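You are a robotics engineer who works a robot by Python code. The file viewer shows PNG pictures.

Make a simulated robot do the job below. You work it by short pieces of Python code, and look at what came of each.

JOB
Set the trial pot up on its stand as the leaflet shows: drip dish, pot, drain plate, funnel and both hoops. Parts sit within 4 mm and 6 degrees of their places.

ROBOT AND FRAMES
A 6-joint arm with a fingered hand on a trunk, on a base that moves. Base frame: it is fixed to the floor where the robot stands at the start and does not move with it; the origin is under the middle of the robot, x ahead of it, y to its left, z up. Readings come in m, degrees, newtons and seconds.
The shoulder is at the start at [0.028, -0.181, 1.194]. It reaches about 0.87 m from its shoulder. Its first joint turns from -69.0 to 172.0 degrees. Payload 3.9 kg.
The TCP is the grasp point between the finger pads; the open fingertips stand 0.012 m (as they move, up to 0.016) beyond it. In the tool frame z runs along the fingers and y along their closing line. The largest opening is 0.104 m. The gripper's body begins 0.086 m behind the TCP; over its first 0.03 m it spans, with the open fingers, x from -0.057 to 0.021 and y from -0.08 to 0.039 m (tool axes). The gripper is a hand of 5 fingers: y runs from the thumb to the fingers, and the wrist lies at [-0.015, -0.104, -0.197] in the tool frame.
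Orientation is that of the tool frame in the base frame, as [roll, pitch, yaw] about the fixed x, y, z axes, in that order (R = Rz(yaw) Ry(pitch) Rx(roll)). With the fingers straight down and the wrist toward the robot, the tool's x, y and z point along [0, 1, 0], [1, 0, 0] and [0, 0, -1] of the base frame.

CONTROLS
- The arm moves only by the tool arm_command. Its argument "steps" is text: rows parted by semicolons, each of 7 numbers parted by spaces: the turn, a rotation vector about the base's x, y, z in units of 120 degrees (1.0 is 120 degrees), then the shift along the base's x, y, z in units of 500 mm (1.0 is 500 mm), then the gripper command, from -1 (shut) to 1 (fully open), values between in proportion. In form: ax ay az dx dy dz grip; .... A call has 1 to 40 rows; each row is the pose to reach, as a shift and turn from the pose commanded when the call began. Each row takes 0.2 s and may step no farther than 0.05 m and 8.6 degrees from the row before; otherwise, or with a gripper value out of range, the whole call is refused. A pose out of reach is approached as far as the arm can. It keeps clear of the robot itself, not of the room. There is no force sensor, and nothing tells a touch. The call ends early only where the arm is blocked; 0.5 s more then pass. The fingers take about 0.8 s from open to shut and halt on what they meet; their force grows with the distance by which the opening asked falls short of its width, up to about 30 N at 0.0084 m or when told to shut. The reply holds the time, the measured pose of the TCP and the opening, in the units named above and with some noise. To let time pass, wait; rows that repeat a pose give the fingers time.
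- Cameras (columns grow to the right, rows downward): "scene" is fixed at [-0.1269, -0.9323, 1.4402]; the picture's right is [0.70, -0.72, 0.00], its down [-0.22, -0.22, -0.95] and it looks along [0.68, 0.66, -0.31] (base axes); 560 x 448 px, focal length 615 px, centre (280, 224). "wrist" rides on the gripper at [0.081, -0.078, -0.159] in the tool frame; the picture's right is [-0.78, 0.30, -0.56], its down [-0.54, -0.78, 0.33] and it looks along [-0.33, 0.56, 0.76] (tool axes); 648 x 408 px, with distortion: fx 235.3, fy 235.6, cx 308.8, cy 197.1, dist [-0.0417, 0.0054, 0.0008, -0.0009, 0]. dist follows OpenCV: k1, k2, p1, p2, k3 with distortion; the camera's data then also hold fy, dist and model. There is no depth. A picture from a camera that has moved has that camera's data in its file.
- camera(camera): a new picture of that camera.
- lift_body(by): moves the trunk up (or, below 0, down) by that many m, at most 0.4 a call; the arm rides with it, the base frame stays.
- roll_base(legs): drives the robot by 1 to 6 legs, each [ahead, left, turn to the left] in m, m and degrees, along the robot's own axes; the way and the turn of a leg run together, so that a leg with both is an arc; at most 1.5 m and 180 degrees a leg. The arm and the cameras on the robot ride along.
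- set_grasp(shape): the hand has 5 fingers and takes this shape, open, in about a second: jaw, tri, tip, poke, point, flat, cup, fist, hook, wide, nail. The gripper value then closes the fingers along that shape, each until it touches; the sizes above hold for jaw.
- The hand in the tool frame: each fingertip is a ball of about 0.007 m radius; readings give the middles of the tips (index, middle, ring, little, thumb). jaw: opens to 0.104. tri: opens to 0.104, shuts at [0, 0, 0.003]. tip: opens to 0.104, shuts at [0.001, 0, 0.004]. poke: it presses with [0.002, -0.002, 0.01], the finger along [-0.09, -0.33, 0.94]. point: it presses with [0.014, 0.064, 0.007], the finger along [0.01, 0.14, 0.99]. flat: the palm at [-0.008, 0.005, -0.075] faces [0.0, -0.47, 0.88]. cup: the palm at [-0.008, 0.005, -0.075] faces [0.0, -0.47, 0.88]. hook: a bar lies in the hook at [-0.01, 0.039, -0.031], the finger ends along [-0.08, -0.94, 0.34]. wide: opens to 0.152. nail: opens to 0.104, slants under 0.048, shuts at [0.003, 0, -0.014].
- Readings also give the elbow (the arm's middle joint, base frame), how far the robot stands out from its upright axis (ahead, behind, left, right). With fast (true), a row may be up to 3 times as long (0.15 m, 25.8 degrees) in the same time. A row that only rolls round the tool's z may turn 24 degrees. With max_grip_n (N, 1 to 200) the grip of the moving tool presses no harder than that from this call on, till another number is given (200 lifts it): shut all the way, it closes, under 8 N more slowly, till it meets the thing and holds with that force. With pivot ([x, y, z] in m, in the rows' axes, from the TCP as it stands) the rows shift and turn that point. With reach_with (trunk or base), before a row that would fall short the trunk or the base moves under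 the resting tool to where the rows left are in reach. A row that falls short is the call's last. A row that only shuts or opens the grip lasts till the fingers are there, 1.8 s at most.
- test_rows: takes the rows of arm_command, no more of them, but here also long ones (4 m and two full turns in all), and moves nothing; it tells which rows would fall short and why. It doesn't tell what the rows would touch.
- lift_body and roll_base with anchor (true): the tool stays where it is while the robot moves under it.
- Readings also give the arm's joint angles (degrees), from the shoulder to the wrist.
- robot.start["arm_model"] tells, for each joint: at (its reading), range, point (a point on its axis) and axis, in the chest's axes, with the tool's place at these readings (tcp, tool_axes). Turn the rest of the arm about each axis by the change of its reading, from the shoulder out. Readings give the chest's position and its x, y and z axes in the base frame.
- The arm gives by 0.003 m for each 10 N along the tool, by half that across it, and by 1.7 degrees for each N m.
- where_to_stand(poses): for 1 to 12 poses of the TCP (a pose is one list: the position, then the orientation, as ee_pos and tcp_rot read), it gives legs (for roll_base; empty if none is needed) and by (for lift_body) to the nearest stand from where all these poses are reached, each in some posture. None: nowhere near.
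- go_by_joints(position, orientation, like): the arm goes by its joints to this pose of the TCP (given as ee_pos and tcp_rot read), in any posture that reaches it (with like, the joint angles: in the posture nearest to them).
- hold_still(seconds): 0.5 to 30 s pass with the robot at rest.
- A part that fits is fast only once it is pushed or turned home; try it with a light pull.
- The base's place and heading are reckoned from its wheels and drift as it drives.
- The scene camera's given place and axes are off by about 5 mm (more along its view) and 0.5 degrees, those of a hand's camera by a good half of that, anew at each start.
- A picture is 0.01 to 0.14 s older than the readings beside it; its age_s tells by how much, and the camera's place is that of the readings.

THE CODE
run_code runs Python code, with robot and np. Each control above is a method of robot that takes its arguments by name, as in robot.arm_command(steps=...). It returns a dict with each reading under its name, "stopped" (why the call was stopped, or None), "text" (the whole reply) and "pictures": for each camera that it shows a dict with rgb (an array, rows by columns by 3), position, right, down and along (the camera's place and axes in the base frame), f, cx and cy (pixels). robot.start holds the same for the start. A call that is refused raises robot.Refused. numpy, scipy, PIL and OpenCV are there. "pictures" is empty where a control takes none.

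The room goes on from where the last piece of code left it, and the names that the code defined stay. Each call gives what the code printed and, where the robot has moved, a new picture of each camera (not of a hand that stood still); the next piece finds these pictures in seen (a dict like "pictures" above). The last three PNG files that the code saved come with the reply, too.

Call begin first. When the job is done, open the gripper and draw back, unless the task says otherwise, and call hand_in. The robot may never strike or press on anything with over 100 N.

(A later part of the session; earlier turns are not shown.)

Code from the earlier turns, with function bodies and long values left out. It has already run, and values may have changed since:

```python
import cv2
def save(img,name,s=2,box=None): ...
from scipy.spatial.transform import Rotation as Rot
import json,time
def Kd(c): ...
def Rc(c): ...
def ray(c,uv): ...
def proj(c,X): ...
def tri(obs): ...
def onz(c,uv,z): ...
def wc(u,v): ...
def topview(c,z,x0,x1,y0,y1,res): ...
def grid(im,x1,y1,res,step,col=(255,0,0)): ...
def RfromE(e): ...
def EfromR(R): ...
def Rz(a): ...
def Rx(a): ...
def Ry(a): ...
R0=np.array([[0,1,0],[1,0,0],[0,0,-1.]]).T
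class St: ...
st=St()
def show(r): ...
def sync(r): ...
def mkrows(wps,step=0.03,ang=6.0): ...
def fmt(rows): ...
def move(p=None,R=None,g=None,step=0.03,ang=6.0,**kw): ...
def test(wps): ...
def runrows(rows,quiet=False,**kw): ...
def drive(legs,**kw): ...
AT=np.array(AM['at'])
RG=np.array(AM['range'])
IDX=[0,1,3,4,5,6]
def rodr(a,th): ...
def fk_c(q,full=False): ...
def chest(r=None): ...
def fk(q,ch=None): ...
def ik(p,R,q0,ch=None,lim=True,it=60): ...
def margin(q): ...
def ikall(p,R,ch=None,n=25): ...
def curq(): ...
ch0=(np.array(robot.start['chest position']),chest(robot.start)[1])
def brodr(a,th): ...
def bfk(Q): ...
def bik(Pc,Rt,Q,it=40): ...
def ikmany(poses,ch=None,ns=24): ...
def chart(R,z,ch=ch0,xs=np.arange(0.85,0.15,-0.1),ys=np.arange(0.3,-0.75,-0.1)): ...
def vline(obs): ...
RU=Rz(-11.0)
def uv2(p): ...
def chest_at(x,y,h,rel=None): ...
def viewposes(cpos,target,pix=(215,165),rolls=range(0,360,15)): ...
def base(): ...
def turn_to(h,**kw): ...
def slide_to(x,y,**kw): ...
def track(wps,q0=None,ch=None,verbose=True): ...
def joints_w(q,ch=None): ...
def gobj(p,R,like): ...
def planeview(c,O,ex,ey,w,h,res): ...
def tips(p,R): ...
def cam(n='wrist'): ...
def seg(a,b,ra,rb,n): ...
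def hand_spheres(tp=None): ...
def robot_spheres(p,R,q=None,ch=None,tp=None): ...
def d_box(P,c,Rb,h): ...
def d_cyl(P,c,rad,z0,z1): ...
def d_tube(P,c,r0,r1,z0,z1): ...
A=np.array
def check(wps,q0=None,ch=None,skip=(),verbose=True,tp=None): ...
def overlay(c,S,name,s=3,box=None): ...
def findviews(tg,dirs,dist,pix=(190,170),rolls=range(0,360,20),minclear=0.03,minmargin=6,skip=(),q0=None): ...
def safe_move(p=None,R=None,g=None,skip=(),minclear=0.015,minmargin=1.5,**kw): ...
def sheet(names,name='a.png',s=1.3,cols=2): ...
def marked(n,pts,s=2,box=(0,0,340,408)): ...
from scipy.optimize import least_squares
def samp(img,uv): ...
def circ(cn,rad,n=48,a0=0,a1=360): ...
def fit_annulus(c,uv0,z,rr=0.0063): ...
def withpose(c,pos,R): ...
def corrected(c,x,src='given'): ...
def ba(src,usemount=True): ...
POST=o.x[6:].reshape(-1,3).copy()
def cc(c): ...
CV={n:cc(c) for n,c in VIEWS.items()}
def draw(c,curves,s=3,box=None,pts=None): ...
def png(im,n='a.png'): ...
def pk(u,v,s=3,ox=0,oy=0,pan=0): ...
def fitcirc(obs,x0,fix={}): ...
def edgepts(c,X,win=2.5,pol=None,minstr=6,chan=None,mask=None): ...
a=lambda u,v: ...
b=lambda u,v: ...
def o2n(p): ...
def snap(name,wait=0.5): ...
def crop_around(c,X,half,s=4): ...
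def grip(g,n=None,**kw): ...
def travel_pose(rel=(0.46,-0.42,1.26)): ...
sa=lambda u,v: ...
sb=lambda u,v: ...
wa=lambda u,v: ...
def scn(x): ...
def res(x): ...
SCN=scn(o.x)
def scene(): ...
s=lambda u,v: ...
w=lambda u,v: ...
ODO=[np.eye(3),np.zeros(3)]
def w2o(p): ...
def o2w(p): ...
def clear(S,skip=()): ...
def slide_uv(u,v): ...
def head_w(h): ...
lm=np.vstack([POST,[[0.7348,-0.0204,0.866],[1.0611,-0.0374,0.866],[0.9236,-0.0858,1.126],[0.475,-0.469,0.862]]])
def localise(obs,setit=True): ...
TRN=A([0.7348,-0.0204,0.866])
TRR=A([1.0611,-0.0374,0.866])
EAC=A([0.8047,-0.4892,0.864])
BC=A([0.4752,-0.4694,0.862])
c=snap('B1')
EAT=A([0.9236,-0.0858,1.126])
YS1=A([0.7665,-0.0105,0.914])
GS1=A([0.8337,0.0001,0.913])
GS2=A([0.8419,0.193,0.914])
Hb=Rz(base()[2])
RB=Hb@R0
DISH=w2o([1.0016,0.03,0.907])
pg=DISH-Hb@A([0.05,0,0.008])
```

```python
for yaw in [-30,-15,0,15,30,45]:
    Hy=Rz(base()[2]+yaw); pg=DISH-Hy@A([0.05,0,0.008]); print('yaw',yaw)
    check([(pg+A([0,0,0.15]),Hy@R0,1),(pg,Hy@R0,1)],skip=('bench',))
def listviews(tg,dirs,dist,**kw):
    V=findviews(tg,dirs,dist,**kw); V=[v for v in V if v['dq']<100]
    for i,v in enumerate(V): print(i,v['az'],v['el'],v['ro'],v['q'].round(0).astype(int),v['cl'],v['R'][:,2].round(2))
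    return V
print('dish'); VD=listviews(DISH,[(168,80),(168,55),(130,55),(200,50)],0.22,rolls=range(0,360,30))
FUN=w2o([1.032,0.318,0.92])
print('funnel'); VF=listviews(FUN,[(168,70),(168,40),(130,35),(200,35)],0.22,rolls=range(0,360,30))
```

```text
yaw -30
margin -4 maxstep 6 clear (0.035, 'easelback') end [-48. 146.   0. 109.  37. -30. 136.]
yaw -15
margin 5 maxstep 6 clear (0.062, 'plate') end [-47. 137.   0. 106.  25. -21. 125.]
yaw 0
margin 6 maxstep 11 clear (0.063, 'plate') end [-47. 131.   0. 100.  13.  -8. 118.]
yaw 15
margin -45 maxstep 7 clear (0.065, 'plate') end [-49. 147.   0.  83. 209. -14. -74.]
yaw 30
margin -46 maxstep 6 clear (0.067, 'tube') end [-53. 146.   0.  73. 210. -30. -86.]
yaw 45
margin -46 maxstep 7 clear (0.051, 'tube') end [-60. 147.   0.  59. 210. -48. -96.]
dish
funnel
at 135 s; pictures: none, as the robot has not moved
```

```python
def cond(Q):
    pp,RR,pts,axs=bfk(Q); w=pts[:,4]
    J=np.concatenate([np.cross(axs,w[:,None]-pts),0.2*axs],2)
    return np.linalg.svd(J,compute_uv=False)[:,-1]
def bmargin(Q): return np.minimum(Q-RG[:,0],RG[:,1]-Q)[:,IDX].min(1)
def btrack(Ps,Rs,Q,ch):
    c,C=ch; n=len(Q); ok=np.ones(n,bool); mm=np.full(n,99.); cn=np.full(n,9.); Qs=[]
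    for Pk,Rk in zip(Ps,Rs):
        Q2,e=bik((Pk-c)@C,C.T@Rk,Q,8); ok&=(e<1e-3)&(np.abs(Q2-Q).max(1)<25); Q=Q2; Qs.append(Q)
        mm=np.minimum(mm,bmargin(Q)); cn=np.minimum(cn,cond(Q))
    return ok,mm,cn,Qs
def columns(z0,z1,ch=ch0,yaws=range(-60,61,15),xs=np.arange(0.35,0.81,0.05),ys=np.arange(-0.75,0.01,0.05),tilt=np.eye(3),top=25):
    cand=[(x,y,w) for x in xs for y in ys for w in yaws]
    o=ikmany([([x,y,z0],Rz(w)@tilt@R0) for x,y,w in cand],ch,10)
    L=[(cd,q) for cd,so in zip(cand,o) for q in so]
    Q=A([q for _,q in L]); Pb=A([[cd[0],cd[1],0] for cd,_ in L]); Rs=A([Rz(cd[2])@tilt@R0 for cd,_ in L])
    zs=np.linspace(z0,z1,int(abs(z1-z0)/0.02)+2)
    ok,mm,cn,Qs=btrack([Pb+A([0,0,z]) for z in zs],[Rs]*len(zs),Q,ch)
    sc=np.where(ok,np.minimum(mm/25,cn/0.06),-1)
    for i in np.argsort(-sc)[:top]: print(np.round(L[i][0],2),'m%.0f c%.3f'%(mm[i],cn[i]),Qs[0][i].round(0).astype(int),Qs[-1][i].round(0).astype(int))
    return L,sc,Qs
print(cond(A([AT,curq()])))
t=time.time(); _=columns(0.89,1.15); print(time.time()-t)
_=columns(1.1,1.35,top=15)
```

```text
[0.05734561 0.06470243]
[  0.45  -0.6  -60.  ] m26 c0.065 [ -40  119    0   75  -98   35 -101] [  -6  121    0   72  -85   65 -129]
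[  0.65  -0.5  -45.  ] m25 c0.064 [ 57  21   0  47  -6 -70  32] [ 88  20   0  39 -13 -90  22]
[  0.65  -0.5  -30.  ] m25 c0.065 [ 55  24   0  51   6 -69  15] [ 87  23   0  43  -2 -90   7]
[  0.7   -0.35 -45.  ] m24 c0.064 [ 61   5   0  42 -22 -72  43] [ 89   5   0  36 -23 -91  34]
[  0.7  -0.4 -30. ] m28 c0.057 [ 61  12   0  43  -7 -67  23] [ 90  12   0  36 -10 -86  16]
[  0.65  -0.5  -15.  ] m25 c0.057 [ 56  27   0  50  18 -68  -2] [ 89  25   0  41   8 -90  -7]
[  0.7   -0.35 -30.  ] m24 c0.075 [ 58   7   0  49 -11 -70  26] [ 86   7   0  43 -13 -91  19]
[  0.7   -0.35 -15.  ] m23 c0.076 [ 57  10   0  52   1 -70   9] [ 86  10   0  46  -2 -92   5]
[ 0.7  -0.35  0.  ] m23 c0.066 [ 59  13   0  51  13 -70  -9] [ 88  12   0  44   8 -92  -9]
[  0.55  -0.65 -45.  ] m26 c0.056 [ 48  41   0  52  15 -68  22] [ 86  38   0  42   0 -89   8]
[  0.7  -0.4 -15. ] m28 c0.055 [ 61  15   0  45   5 -66   5] [ 90  14   0  37   0 -87   1]
[  0.55  -0.65 -60.  ] m26 c0.055 [ 51  37   0  48   3 -71  38] [ 87  35   0  38 -12 -89  23]
[  0.45  -0.55 -60.  ] m23 c0.074 [ -39  123    0   85 -105   38  -87] [  -4  124    0   81  -86   66 -120]
[  0.45  -0.5  -45.  ] m25 c0.054 [ -35  122    0   94 -113   35  -90] [   2  122    0   89  -86   63 -128]
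[  0.45  -0.55 -60.  ] m27 c0.054 [-37 110   0 106  47 -52 115] [  0 120   0 106  81 -71  84]
[  0.5  -0.7 -60. ] m25 c0.053 [ 44  45   0  52  13 -69  35] [ 86  43   0  41  -6 -90  18]
[  0.45  -0.65 -60.  ] m25 c0.053 [-41 110   0  88  56 -38 100] [ -6 118   0  87  84 -64  67]
[  0.5   -0.55 -30.  ] m22 c0.052 [-42 114   0  95  46 -24  92] [ -7 125   0  95  97 -48  47]
[ 0.45 -0.45 45.  ] m24 c0.052 [-42 109   0  82 -10  38  83] [ -8 115   0  74 -29  68 113]
[  0.45  -0.65 -60.  ] m21 c0.054 [ -45  116    0   65  -85   30 -117] [ -10  120    0   61  -80   62 -139]
[ 0.45 -0.35 60.  ] m21 c0.056 [-45 119   0  94  -2  33  72] [-11 123   0  87 -19  63 104]
[  0.5  -0.7 -45. ] m26 c0.050 [ 42  49   0  54  26 -66  20] [ 85  45   0  43   5 -89   3]
[  0.6  -0.6 -45. ] m29 c0.050 [ 55  32   0  46   5 -67  24] [ 90  31   0  35  -7 -86  13]
[  0.65  -0.5  -60.  ] m26 c0.050 [ 61  18   0  39 -17 -72  48] [ 91  18   0  30 -23 -89  37]
[  0.7  -0.3 -30. ] m21 c0.085 [ 57   2   0  53 -16 -73  29] [ 84   2   0  47 -16 -94  22]
4.403798580169678
[ 0.45 -0.55 15.  ] m14 c0.038 [  0 102   0  68 -53  62 138] [-21 133   0  25 -14  92 126]
[ 0.45 -0.5  15.  ] m14 c0.037 [  7  99   0  78 -64  63 150] [ -8 133   0  46 -22  82 135]
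[ 0.45 -0.5  30.  ] m13 c0.056 [ -4 105   0  73 -44  63 125] [-18 134   0  35 -11  93 118]
[ 0.4 -0.4 60. ] m12 c0.051 [  4 101   0  87 -45  74 113] [ -4 135   0  59 -10  96 104]
[ 0.45 -0.45 15.  ] m12 c0.037 [  9  99   0  87 -69  61 160] [ -2 135   0  59 -25  76 143]
[ 0.45 -0.45 45.  ] m11 c0.068 [ -9 110   0  77 -33  64 112] [-17 136   0  41  -6  96 109]
[ 0.4  -0.45 60.  ] m10 c0.052 [  1 101   0  78 -43  79 105] [-11 133   0  45  -9 105  98]
[ 0.45 -0.55  0.  ] m10 c0.028 [ 11  97   0  74 -75  64 162] [-11 132   0  39 -28  80 144]
[ 0.45 -0.4  30.  ] m10 c0.059 [  0 107   0  91 -52  55 143] [ -3 137   0  63 -16  78 132]
[ 0.4  -0.35 60.  ] m10 c0.058 [  2 104   0  96 -44  66 118] [ -1 137   0  69  -8  89 109]
[ 0.5 -0.5 15. ] m9 c0.046 [-16 115   0  72 -36  49 137] [-25 138   0  29 -10  86 131]
[ 0.45 -0.4  45.  ] m9 c0.072 [ -7 111   0  86 -36  58 120] [-10 138   0  56  -8  87 115]
[ 0.4  -0.35 45.  ] m11 c0.021 [ 16  93   0 100 -64  71 143] [  5 136   0  75 -15  81 125]
[ 0.5 -0.5  0. ] m9 c0.069 [-11 115   0  76 -52  45 162] [-16 138   0  41 -22  76 149]
[  0.45  -0.55 -45.  ] m8 c0.063 [   2  112    0   85  -94   63 -133] [  -5  139    0   52  -56   75 -161]
at 135 s; pictures: none, as the robot has not moved
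```

```python
Hy=Rz(base()[2]-12); RD=Hy@R0; pg=DISH-Hy@A([0.05,0,0.008])
for k,d in enumerate([[-0.0,-0.04,0.2],[0,-0.03,0.12],[0,0,0.06]]):
    safe_move(pg+Hy@A(d[:2]+[0])+A([0,0,d[2]]),RD); snap('d%d'%k)
png(np.hstack([draw(CV['d%d'%k],[circ(DISH,0.051)],1.6,(60,60,400,408)) for k in range(3)]))
```

```text
margin 6 maxstep 4 clear (0.094, 'tube') end [-16. 139.   0. 110.  95. -27.  56.]
t 136.9 pos [1.0208, 0.0242, 1.0981] rot [-179.9, -0.1, -113.7] open 0.1041 J [-15.5, 139.6, 0.0, 110.4, 94.5, -27.3, 57.4] base [1.467, -0.4754, 168.4] stopped None
margin 10 maxstep 5 clear (0.083, 'tube') end [-25. 133.   0. 112.  66. -25.  79.]
t 139.1 pos [1.0176, 0.0167, 1.0178] rot [180.0, -0.1, -113.7] open 0.1041 J [-25.0, 133.1, 0.0, 112.6, 66.2, -25.1, 79.4] base [1.467, -0.4754, 168.4] stopped None
margin 12 maxstep 5 clear (0.085, 'bench') end [-36. 135.   0. 111.  42. -22. 104.]
t 140.7 pos [1.0058, -0.0112, 0.9574] rot [180.0, 0.0, -113.7] open 0.1041 J [-36.0, 135.7, 0.0, 111.3, 42.6, -22.1, 104.6] base [1.467, -0.4754, 168.4] stopped None
at 141 s; pictures: scene, wrist, a.png
```

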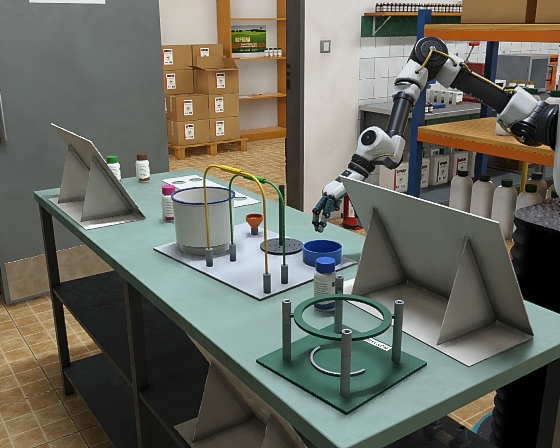

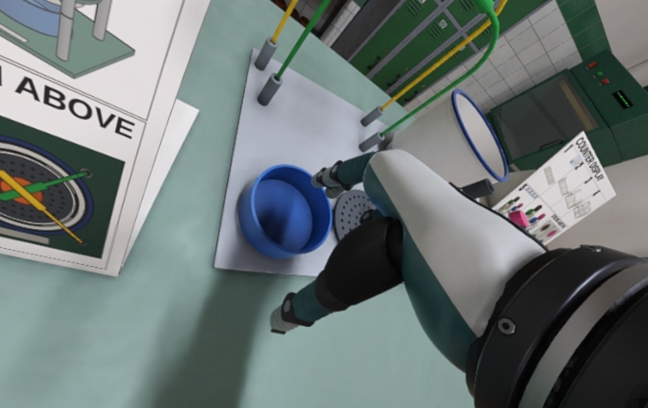

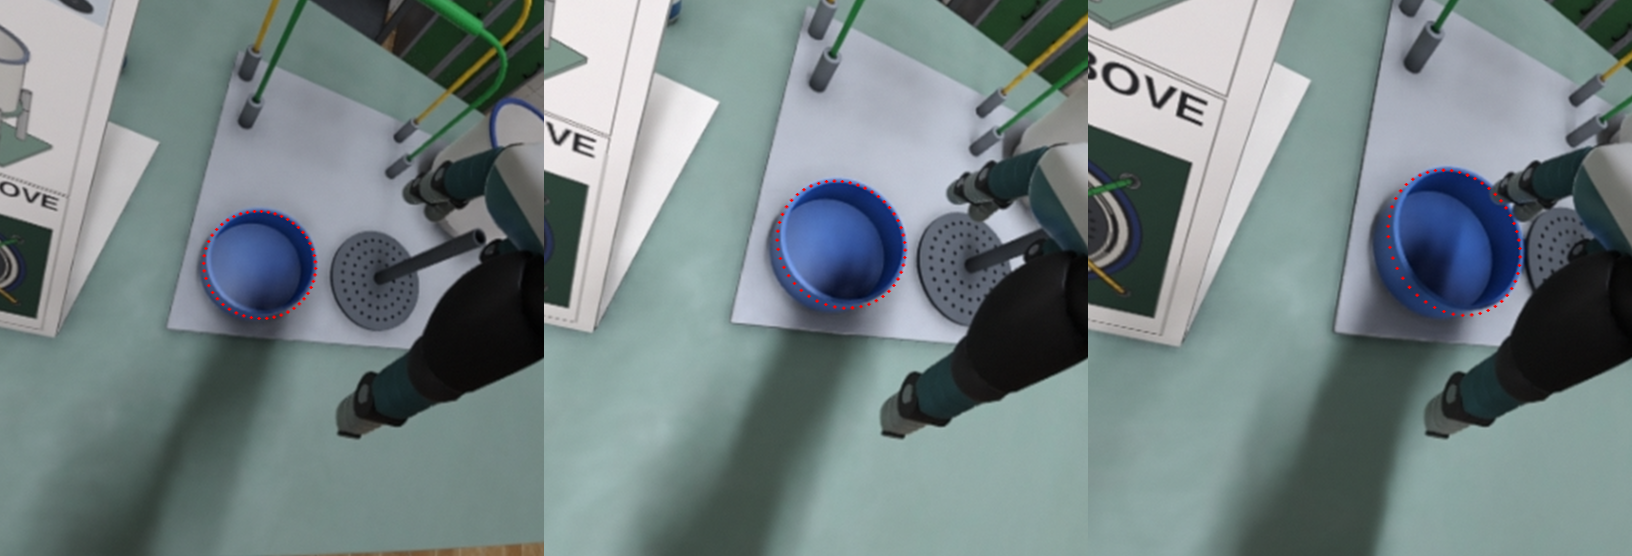

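```python
def zoom(c,X,half,s=6,curves=()):
    u,v=proj(c,X)[0]; x0,y0=int(u-half),int(v-half)
    big=draw(c,curves,s); pad=half*s*2
    big=cv2.copyMakeBorder(big,pad,pad,pad,pad,cv2.BORDER_CONSTANT)
    return big[pad+y0*s:pad+(y0+2*half)*s,pad+x0*s:pad+(x0+2*half)*s],(x0,y0)
z=[zoom(CV[n],DISH,60,7) for n in ['d0','d2']]; print([a[1] for a in z]); png(np.hstack([a[0] for a in z]))
```

```text
[(164, 163), (232, 148)]
at 141 s; pictures: a.png
```

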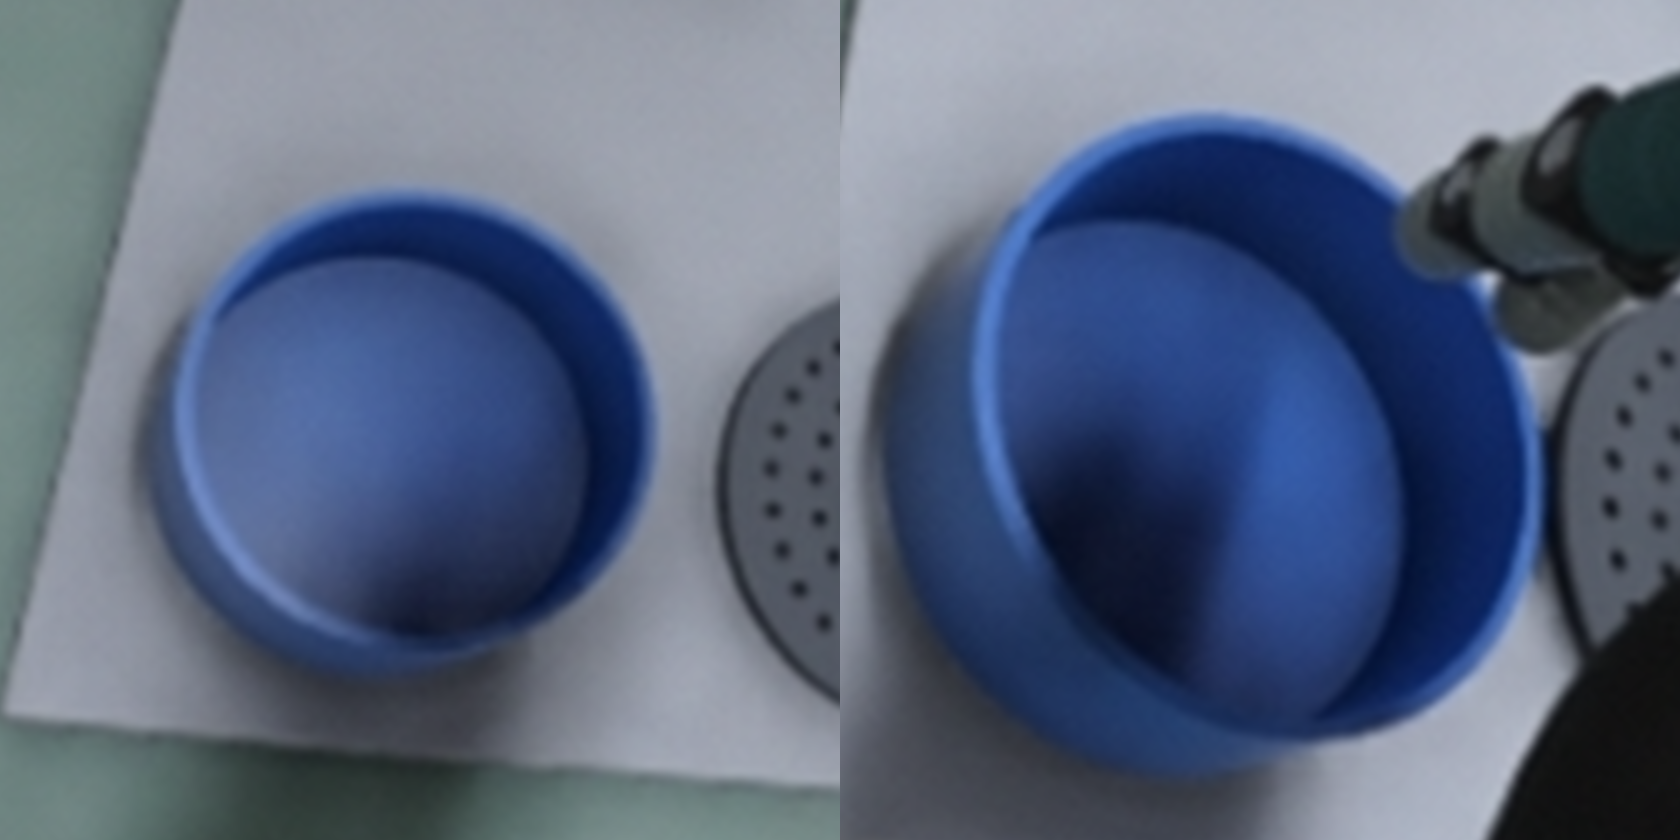

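```python
a=lambda u,v:(CV['d0'],pk(u,v,7,164,163)); b=lambda u,v:(CV['d2'],pk(u,v,7,232,148,840))
fo=fitcirc([a(175,400),a(405,187),a(657,420),a(440,651),a(580,255),a(255,243),a(230,560),b(973,380),b(1205,113),b(1540,480),b(1320,741),b(1040,190),b(1030,560)],[*DISH,0.05]);print(fo)
fi=fitcirc([a(194,400),a(405,205),a(642,420),a(430,634),b(998,380),b(1215,133),b(1524,480),b(1310,722)],[*DISH,0.047]);print(fi)
fb=fitcirc([a(149,460),a(370,681),a(220,615),b(885,440),b(1170,777),b(965,660)],[*fo[0][:2],0.866,0.05],{0:fo[0][0],1:fo[0][1],3:fo[0][3]});print(fb)
print(DISH)
```

```text
(array([0.9579867 , 0.00764059, 0.91105355, 0.04992045]), np.float64(0.4151546649952245))
(array([0.95859769, 0.00725912, 0.91141797, 0.04643945]), np.float64(0.44352082260806697))
(array([0.9579867 , 0.00764059, 0.87388017, 0.04992045]), np.float64(0.3751688371360183))
[0.95982566 0.00719772 0.90595123]
at 141 s; pictures: none, as the robot has not moved
```

```python
fo=fitcirc([a(175,400),a(405,187),a(657,420),a(440,651),a(580,255),a(255,243),a(230,560),b(973,380),b(1205,113),b(1540,480),b(1320,741),b(1040,190),b(1030,560)],[*DISH,0.05],{2:0.909});print(fo)
DISH=fo[0][:3].copy()
pg=DISH-Hy@A([0.048,0,0.011])
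grip(-0.4)
safe_move(pg+A([0,0,0.03]),RD,skip=('bench',)); 
safe_move(pg,RD,skip=('bench',),step=0.01)
c=snap('d3'); png(zoom(c,DISH,90,5,[circ(DISH,0.05)])[0])
```

```text
(array([0.9572799 , 0.00855773, 0.909     , 0.05029347]), np.float64(0.4562376491641388))
t 143.0 pos [1.0056, -0.0107, 0.9576] rot [180.0, -0.1, -113.7] open 0.0299 J [-36.0, 135.7, 0.0, 111.2, 42.7, -22.0, 104.4] base [1.467, -0.4754, 168.4] stopped None
margin 11 maxstep 4 clear (0.085, 'easelback') end [-42. 136.   0. 107.  33. -20. 114.]
t 143.8 pos [1.0013, -0.0077, 0.9278] rot [-179.9, -0.1, -113.7] open 0.0298 J [-41.5, 136.0, 0.0, 107.7, 33.3, -20.1, 113.4] base [1.467, -0.4754, 168.4] stopped None
margin 11 maxstep 6 clear (0.076, 'plate') end [-47. 136.   0. 104.  22. -18. 124.]
t 144.8 pos [1.0019, -0.0089, 0.8965] rot [180.0, 0.0, -113.7] open 0.0298 J [-46.8, 136.5, 0.0, 104.4, 22.9, -18.8, 123.9] base [1.467, -0.4754, 168.4] stopped None
at 145 s; pictures: scene, wrist, a.png
```

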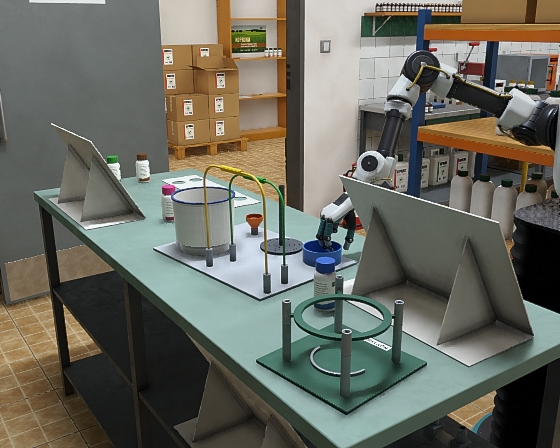

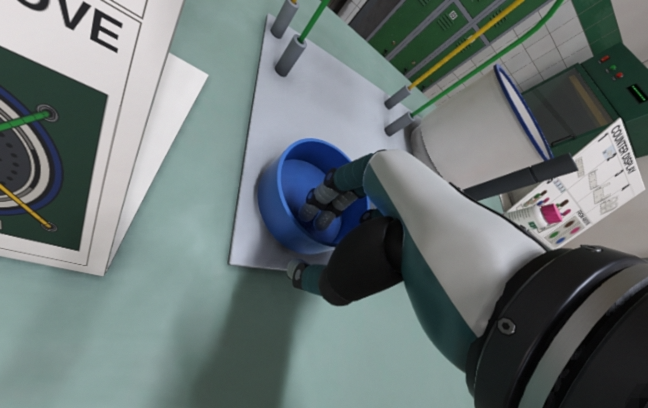

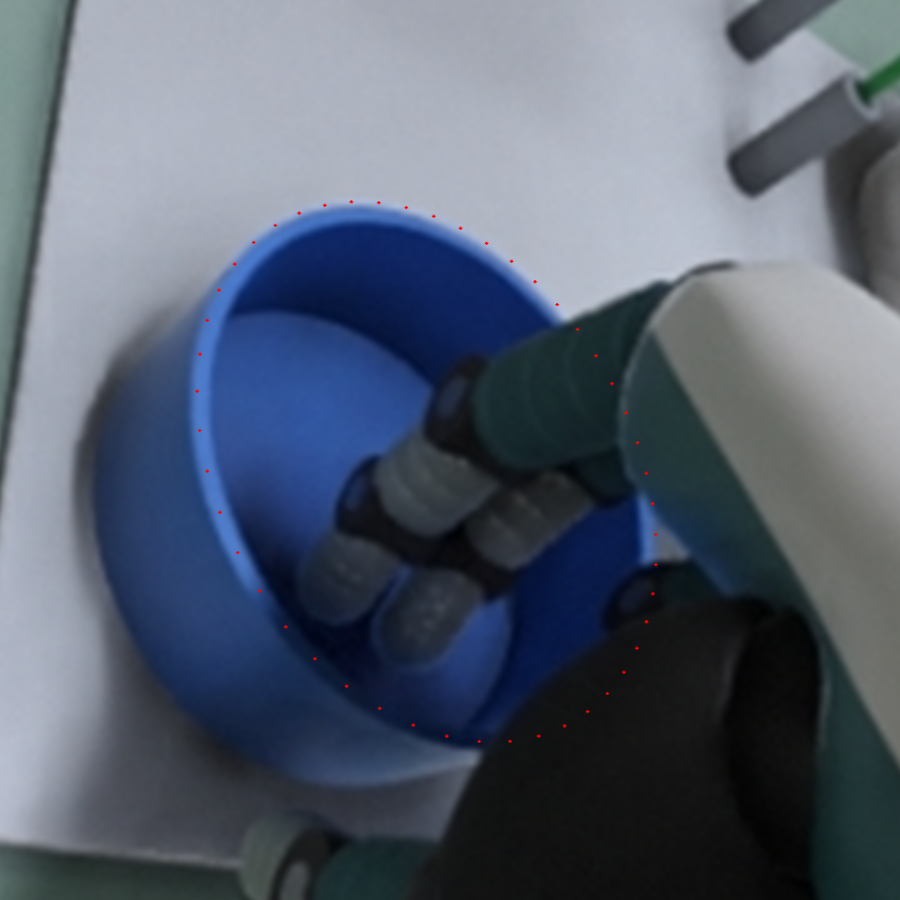

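```python
r=grip(-1,max_grip_n=18); print(r['fingertips'])
c1=snap('d4')
safe_move(st.p+A([0,0,0.04]),skip=('bench',),step=0.008)
c2=snap('d5'); print(st.last['fingertips'],st.last['opening'])
png(np.hstack([zoom(c1,DISH,80,5,[circ(DISH,0.05)])[0],zoom(c2,DISH+A([0,0,0.04]),80,5,[circ(DISH+A([0,0,0.04]),0.05)])[0]]))
```

```text
t 146.9 pos [1.002, -0.0091, 0.8965] rot [180.0, -0.1, -113.7] open 0.0001 J [-46.8, 136.5, 0.0, 104.4, 22.9, -18.8, 123.9] base [1.467, -0.4754, 168.4] stopped None
[[0.0082, 0.0039, 0.0037], [-0.0086, 0.0051, 0.0043], [-0.0252, -0.0069, -0.0583], [-0.0361, -0.0082, -0.064], [-0.0002, -0.0073, 0.0009]]
margin 11 maxstep 5 clear (0.081, 'easelback') end [-40. 136.   0. 108.  36. -20. 111.]
t 148.9 pos [1.0003, -0.0095, 0.9371] rot [-179.9, -0.1, -113.7] open 0.0001 J [-40.0, 136.3, 0.0, 108.6, 36.4, -20.3, 110.8] base [1.467, -0.4754, 168.4] stopped None
[[0.0086, 0.0034, 0.0042], [-0.0081, 0.0036, 0.0047], [-0.0243, -0.0041, -0.0677], [-0.0366, -0.0063, -0.0707], [0.0003, -0.0073, 0.0026]] 0.0001
at 149 s; pictures: scene, wrist, a.png
```

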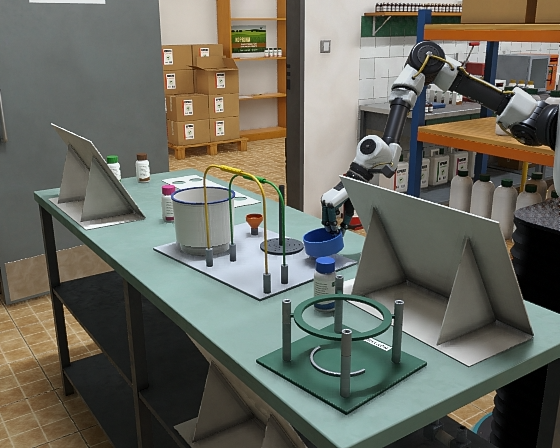

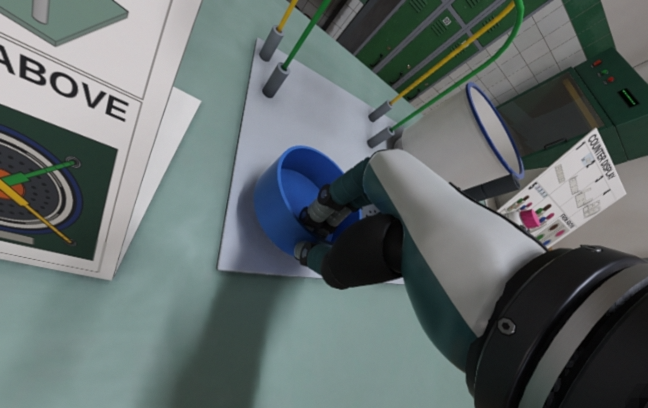

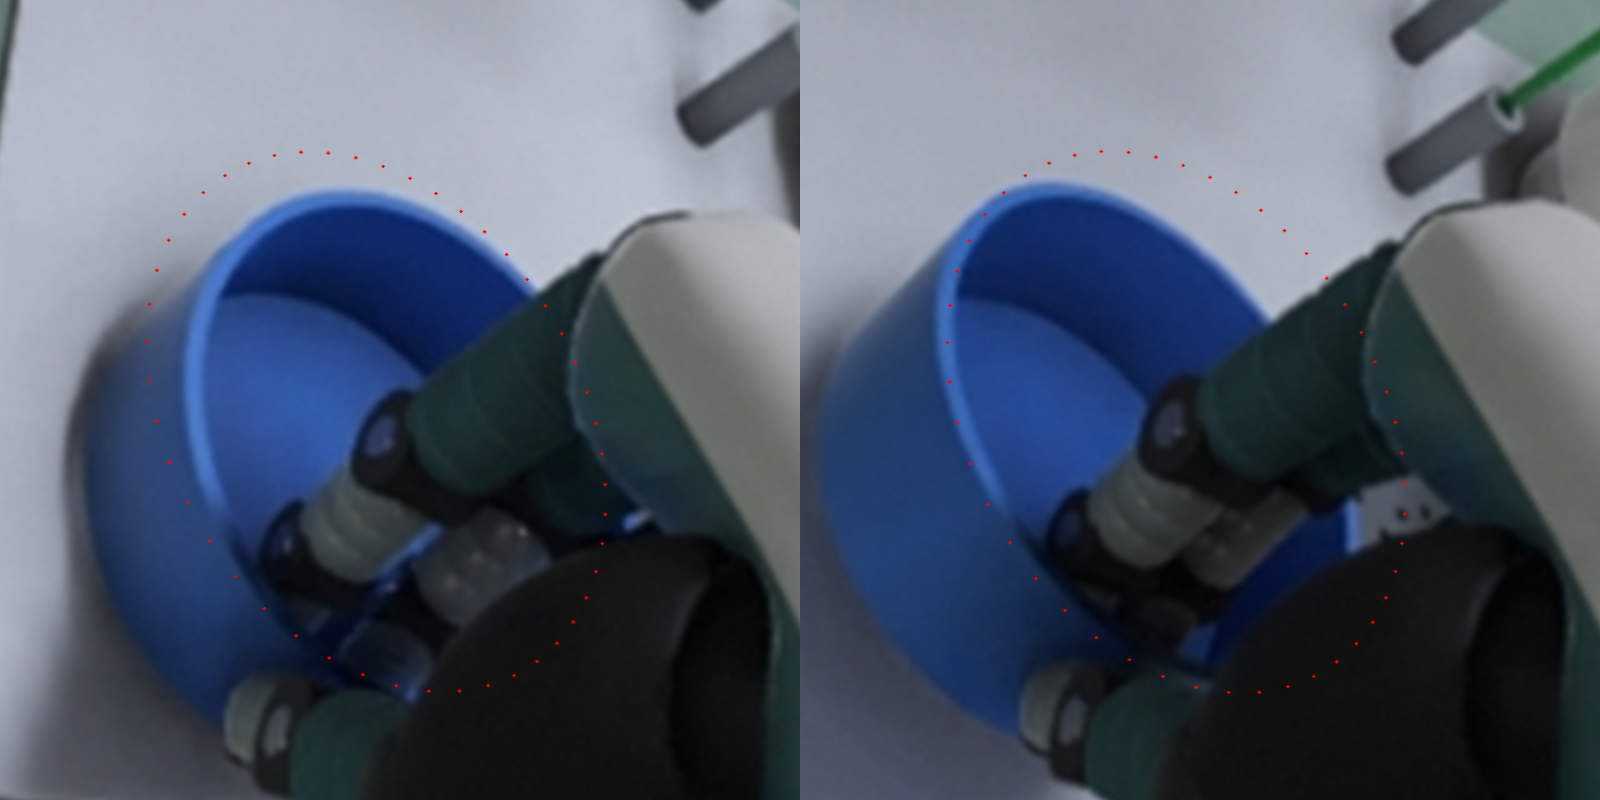

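```python
def axisR(t): return Rot.from_rotvec([t[0],t[1],0]).as_matrix()
def fitbody(obs,x0,prior=None):
    # obs: (cam,uv,r,h); x: origin xyz, tilt rx ry
    aa=np.radians(np.arange(0,360,2.)); U=np.c_[np.cos(aa),np.sin(aa),0*aa]
    def res(x):
        R=axisR(x[3:]); out=[]
        for c,uv,rad,h in obs:
            pp=proj(c,x[:3]+(U*rad+A([0,0,h]))@R.T); i=np.linalg.norm(pp-uv,axis=1).argmin()
            t=pp[(i+1)%len(pp)]-pp[i-1]; t/=np.linalg.norm(t); d=uv-pp[i]; out.append(t[0]*d[1]-t[1]*d[0])
        out=np.r_[out,(x[:3]-x0[:3])/0.03,(x[3:]-x0[3:])/0.5]
        return out if prior is None else np.r_[out,prior(x)]
    x0=A(x0,float); o=least_squares(res,x0,x_scale=[.001]*3+[.01]*2,loss='soft_l1')
    return o.x,o.fun[:len(obs)]
def bodycirc(x,rad,h,n=60): return x[:3]+circ([0,0,h],rad,n)@axisR(x[3:]).T
x0,y0=zoom(c2,DISH+A([0,0,0.04]),80,5)[1]
w=lambda u,v,r=0.05,h=0:(c2,pk(u,v,5,x0,y0,800),r,h)
obs=[w(936,320),w(1050,181),w(1170,225),w(1260,312),w(975,230),w(965,450),w(1362,520),w(1000,520),w(819,450,0.05,-0.04),w(900,655,0.05,-0.04),w(980,720,0.05,-0.04),w(840,560,0.05,-0.04),
 w(1020,305,0.047,-0.037),w(1120,372,0.047,-0.037),w(1050,199,0.047),w(957,320,0.047),w(1345,520,0.047)]
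x,e=fitbody(obs,[*(DISH+A([0,0,0.04])),0,0]); print(e.round(1))
def intool(x,c): 
    return c['Rt'].T@(x[:3]-c['ee']),c['Rt'].T@axisR(x[3:])[:,2]
DT=intool(x,c2); print(DT,np.degrees(np.arccos(-DT[1][2])))
png(zoom(c2,DISH+A([0,0,0.04]),80,5,[bodycirc(x,0.05,0),bodycirc(x,0.05,-0.04)])[0])
def toscene(c=None):
    d=dict(SCN); d['rgb']=(c or cam('scene'))['rgb']; return withpose(d,w2o(SCN['position']),ODO[0]@Rc(SCN))
sc=toscene(); png(zoom(sc,x[:3],40,10,[bodycirc(x,0.05,0,30),bodycirc(x,0.05,-0.04,30)])[0],'b.png')
```

```text
[ 0.7  1.  -0.2 -0.9 -1.4  0.1  1.3  0.3 -0.2 -0.1 -0.3  0.2  0.3 -0.6
  0.2 -0.3 -0.2]
(array([ 0.00024994,  0.04849643, -0.00213139]), array([-0.04267762,  0.16424184, -0.98549644])) 9.770149204148717
at 149 s; pictures: a.png, b.png
```

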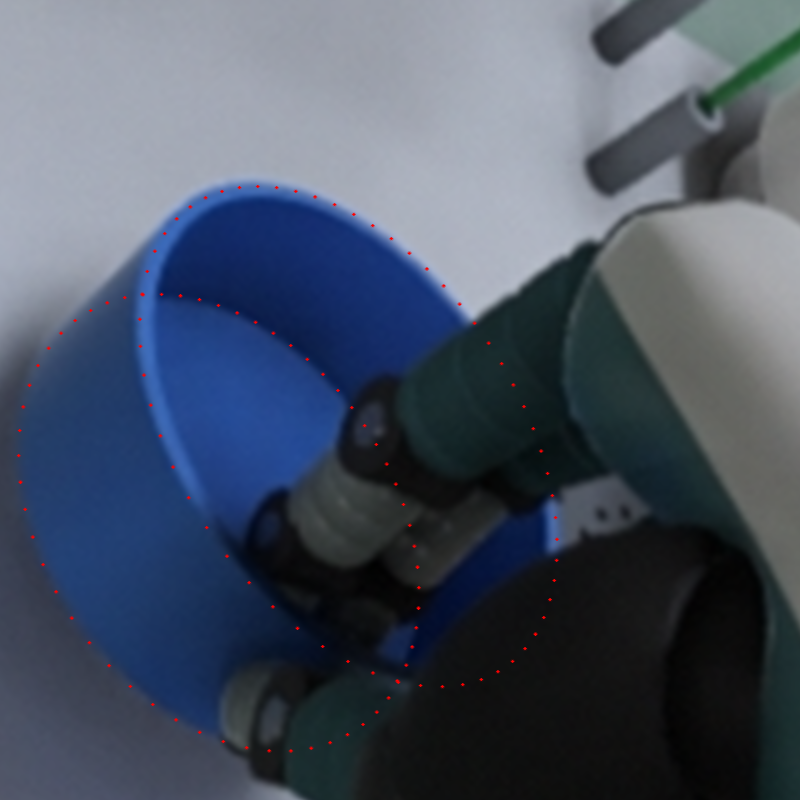

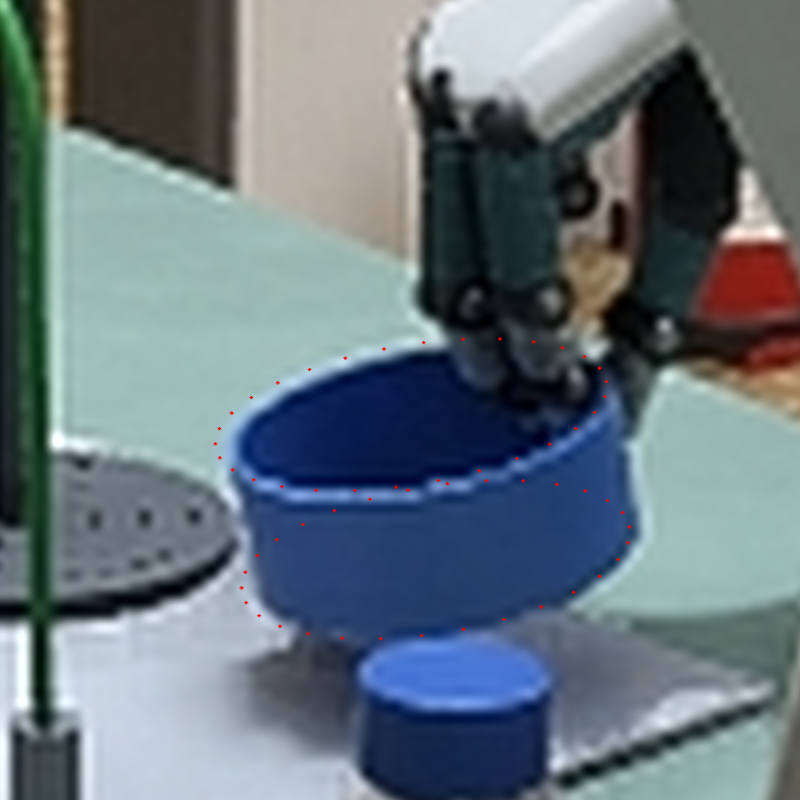

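```python
def held_circles(c,T,rings):
    o=c['ee']+c['Rt']@T[0]; ax=c['Rt']@T[1]; R=Rot.align_vectors([ax],[[0,0,1]])[0].as_matrix()
    return [o+circ([0,0,h],rad,48)@R.T for rad,h in rings]
safe_move(st.p+A([0,0,0.12]),step=0.015)
p,R=travel_pose((0.47,-0.47,1.26)); R=Rz(-8)@R
safe_move(p,R,step=0.02,ang=4)
c=snap('d6',3); print(st.last['fingertips'])
png(draw(c,held_circles(c,DT,[(0.05,0),(0.05,-0.04)]),5,(220,120,400,290)))
```

```text
margin 5 maxstep 6 clear (0.079, 'bench') end [-23. 142.   0. 113.  78. -22.  77.]
t 151.5 pos [1.0023, -0.0104, 1.0571] rot [-179.9, -0.1, -113.7] open 0.0001 J [-22.3, 142.6, 0.0, 112.9, 78.1, -22.6, 76.8] base [1.467, -0.4754, 168.4] stopped None
margin 5 maxstep 5 clear (0.12, 'easel') end [  4. 139.   0.  93. 131. -51.  13.]
t 154.6 pos [1.1029, 0.0817, 1.2583] rot [-179.7, 0.0, -109.8] open 0.0001 J [3.8, 139.4, 0.0, 93.5, 131.1, -51.2, 13.3] base [1.467, -0.4754, 168.4] stopped None
[[0.0071, 0.005, 0.0036], [-0.0104, 0.0038, 0.0046], [-0.0243, -0.0041, -0.0677], [-0.0366, -0.0063, -0.0707], [0.0002, -0.0073, 0.002]]
at 158 s; pictures: scene, wrist, a.png
```

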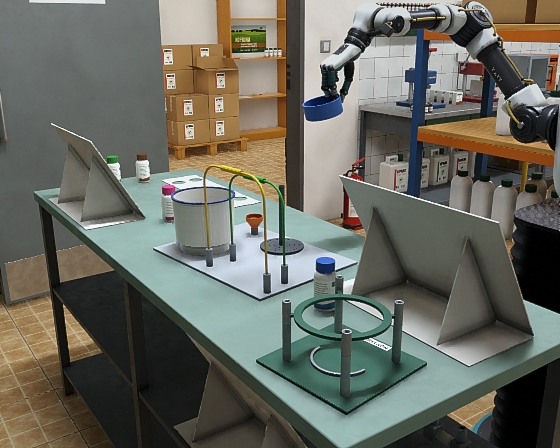

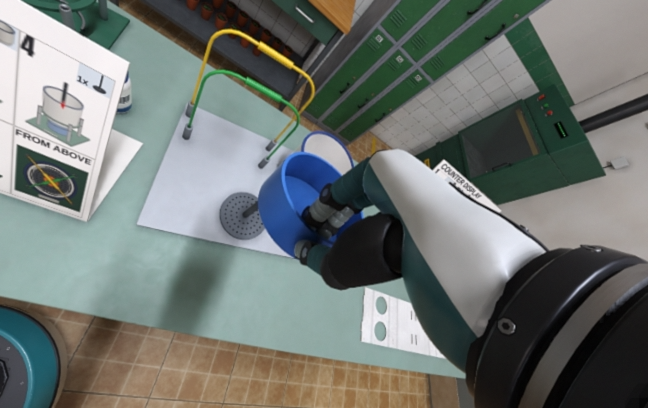

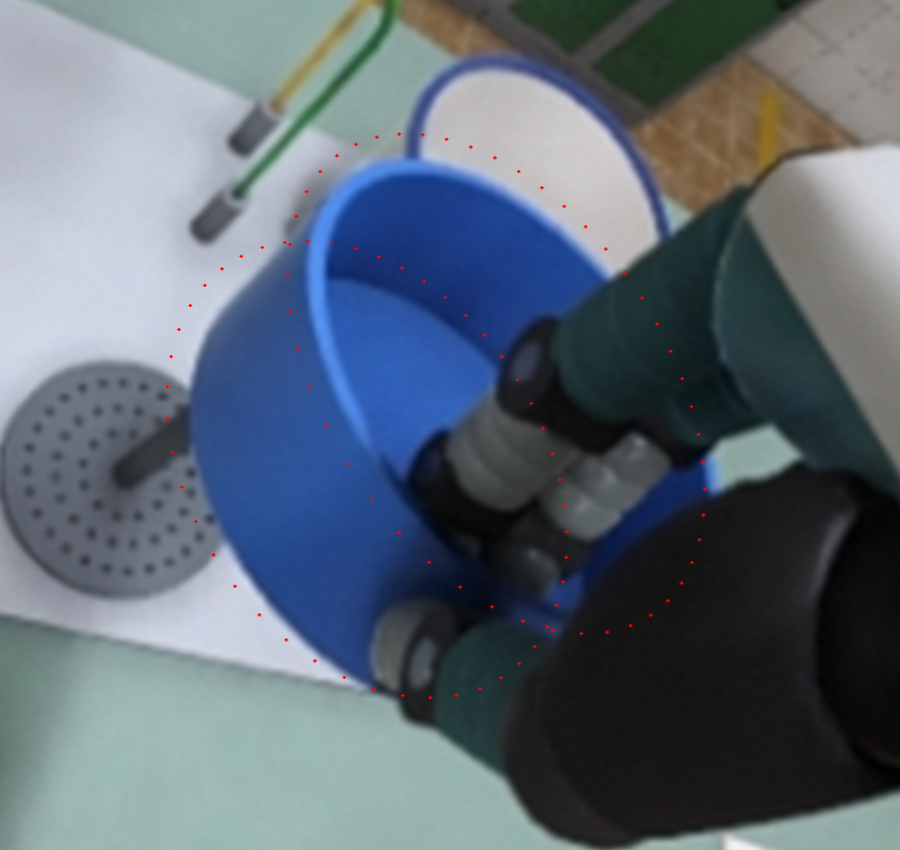

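```python
def autofit_dish(c,T,sc=None):
    x=None
    o=c['ee']+c['Rt']@T[0]; ax=c['Rt']@T[1]; rv=Rot.align_vectors([ax],[[0,0,1]])[0].as_rotvec(); return np.r_[o,rv[:2]]
seq=[c]
for k in range(3):
    seq.append(snap('d7_%d'%k,4)); print(st.last['fingertips'])
png(np.hstack([draw(c_,held_circles(c_,DT,[(0.05,0),(0.05,-0.04)]),3,(240,130,380,280)) for c_ in seq]))
```

```text
[[0.0086, 0.0052, 0.004], [-0.0104, 0.0038, 0.0046], [-0.0243, -0.0041, -0.0677], [-0.0366, -0.0063, -0.0707], [0.0002, -0.0073, 0.002]]
[[0.0055, 0.0051, 0.0035], [-0.0104, 0.0038, 0.0046], [-0.0243, -0.0041, -0.0677], [-0.0366, -0.0063, -0.0707], [-0.0008, -0.0075, 0.0025]]
[[0.0093, 0.0035, 0.0043], [-0.01, 0.0047, 0.0045], [-0.0243, -0.0041, -0.0677], [-0.0366, -0.0063, -0.0707], [-0.0017, -0.0087, 0.0036]]
at 170 s; pictures: scene, wrist, a.png
```

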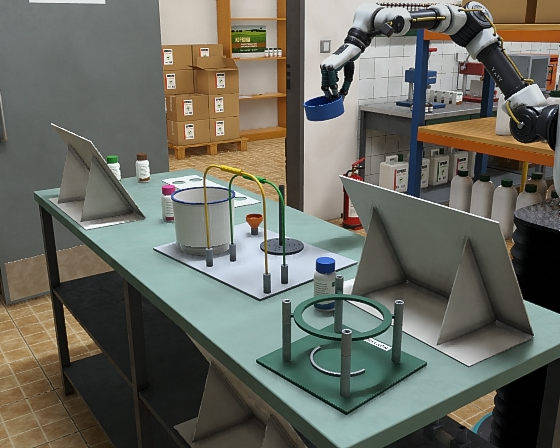

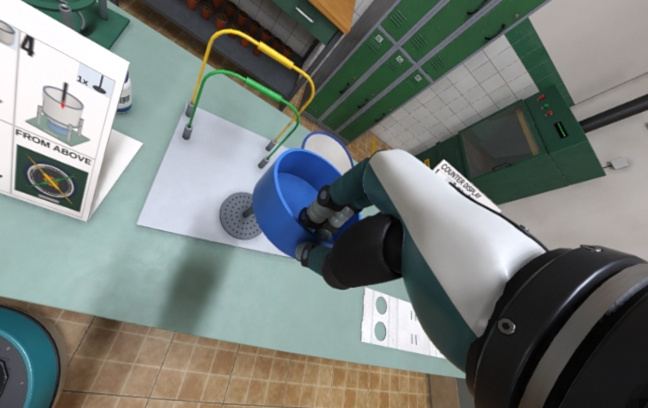

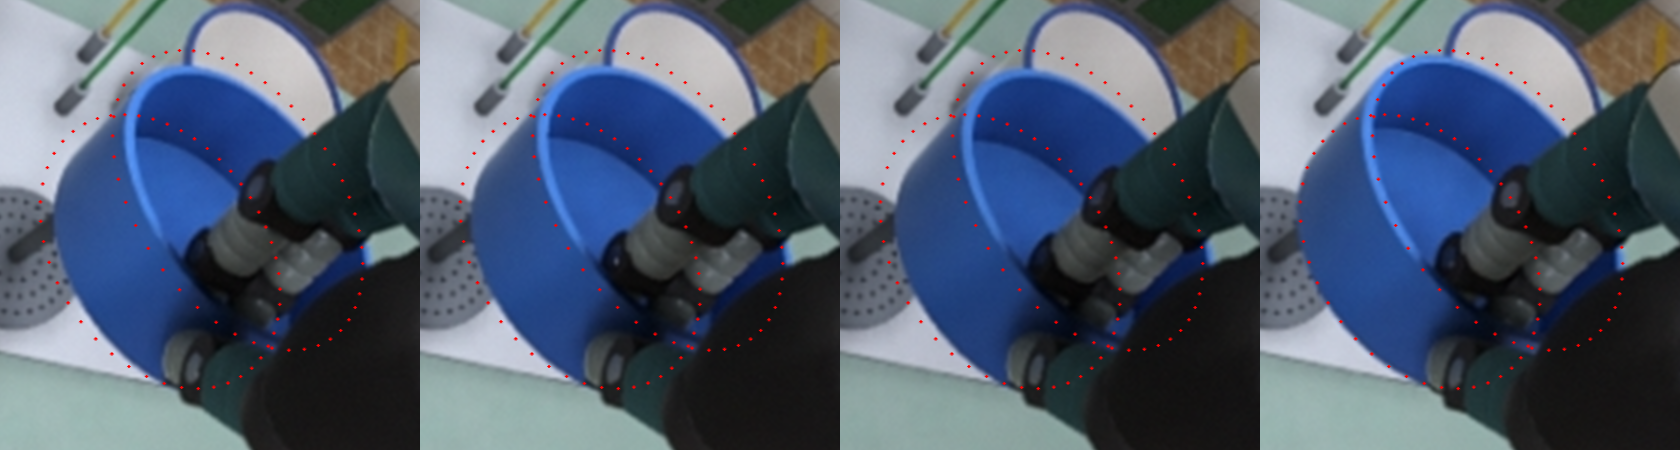

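```python
safe_move(pg+A([0,0,0.16]),RD,step=0.02,ang=4)
safe_move(pg+A([0,0,0.025]),RD,step=0.015,skip=('bench',))
seq=[snap('d8')]; print(st.last['fingertips'])
r=grip(-1,3,max_grip_n=200)
for k in range(7):
    seq.append(snap('d9_%d'%k,4)); print(st.last['opening'],st.last['fingertips'][:2],st.last['fingertips'][4])
ims=[draw(c_,held_circles(c_,DT,[(0.05,0),(0.05,-0.04)]),3,(240,130,380,280)) for c_ in seq]
png(np.vstack([np.hstack(ims[:4]),np.hstack(ims[4:])]))
```

```text
margin 5 maxstep 5 clear (0.11, 'easel') end [-23. 142.   0. 113.  78. -22.  77.]
t 172.9 pos [1.0025, -0.0091, 1.0558] rot [179.9, 0.1, -113.6] open 0.0001 J [-22.5, 142.3, 0.0, 113.0, 76.8, -22.6, 77.6] base [1.467, -0.4754, 168.4] stopped None
margin 6 maxstep 6 clear (0.084, 'easelback') end [-43. 136.   0. 106.  31. -19. 116.]
t 175.2 pos [1.0036, -0.0088, 0.9236] rot [179.9, 0.1, -113.6] open 0.0001 J [-42.3, 136.0, 0.0, 107.4, 31.2, -20.0, 115.3] base [1.467, -0.4754, 168.4] stopped None
[[0.0077, 0.0046, 0.0042], [-0.0107, 0.0037, 0.0039], [-0.0243, -0.0041, -0.0677], [-0.0366, -0.0063, -0.0707], [-0.0014, -0.0081, 0.0023]]
t 176.5 pos [1.0034, -0.0087, 0.9237] rot [179.9, 0.1, -113.6] open 0.0001 J [-42.3, 136.0, 0.0, 107.4, 31.2, -19.9, 115.2] base [1.467, -0.4754, 168.4] stopped None
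0.0001 [[0.0088, 0.0041, 0.0042], [-0.0086, 0.0051, 0.0042]] [-0.0005, -0.0068, 0.0024]
0.0001 [[0.0088, 0.0041, 0.0042], [-0.0096, 0.0043, 0.0038]] [-0.0003, -0.0077, 0.0015]
0.0001 [[0.0105, 0.0031, 0.0036], [-0.0096, 0.0043, 0.0038]] [-0.0003, -0.0077, 0.0015]
0.0001 [[0.009, 0.0045, 0.0047], [-0.0096, 0.0043, 0.0038]] [0.0013, -0.0081, 0.0018]
0.0001 [[0.009, 0.0045, 0.0047], [-0.0096, 0.0043, 0.0038]] [0.0013, -0.0081, 0.0018]
0.0001 [[0.009, 0.0045, 0.0047], [-0.0096, 0.0043, 0.0038]] [0.0001, -0.0068, 0.0021]
0.0001 [[0.009, 0.0045, 0.0047], [-0.0096, 0.0043, 0.0038]] [0.0001, -0.0068, 0.0021]
at 205 s; pictures: scene, wrist, a.png
```

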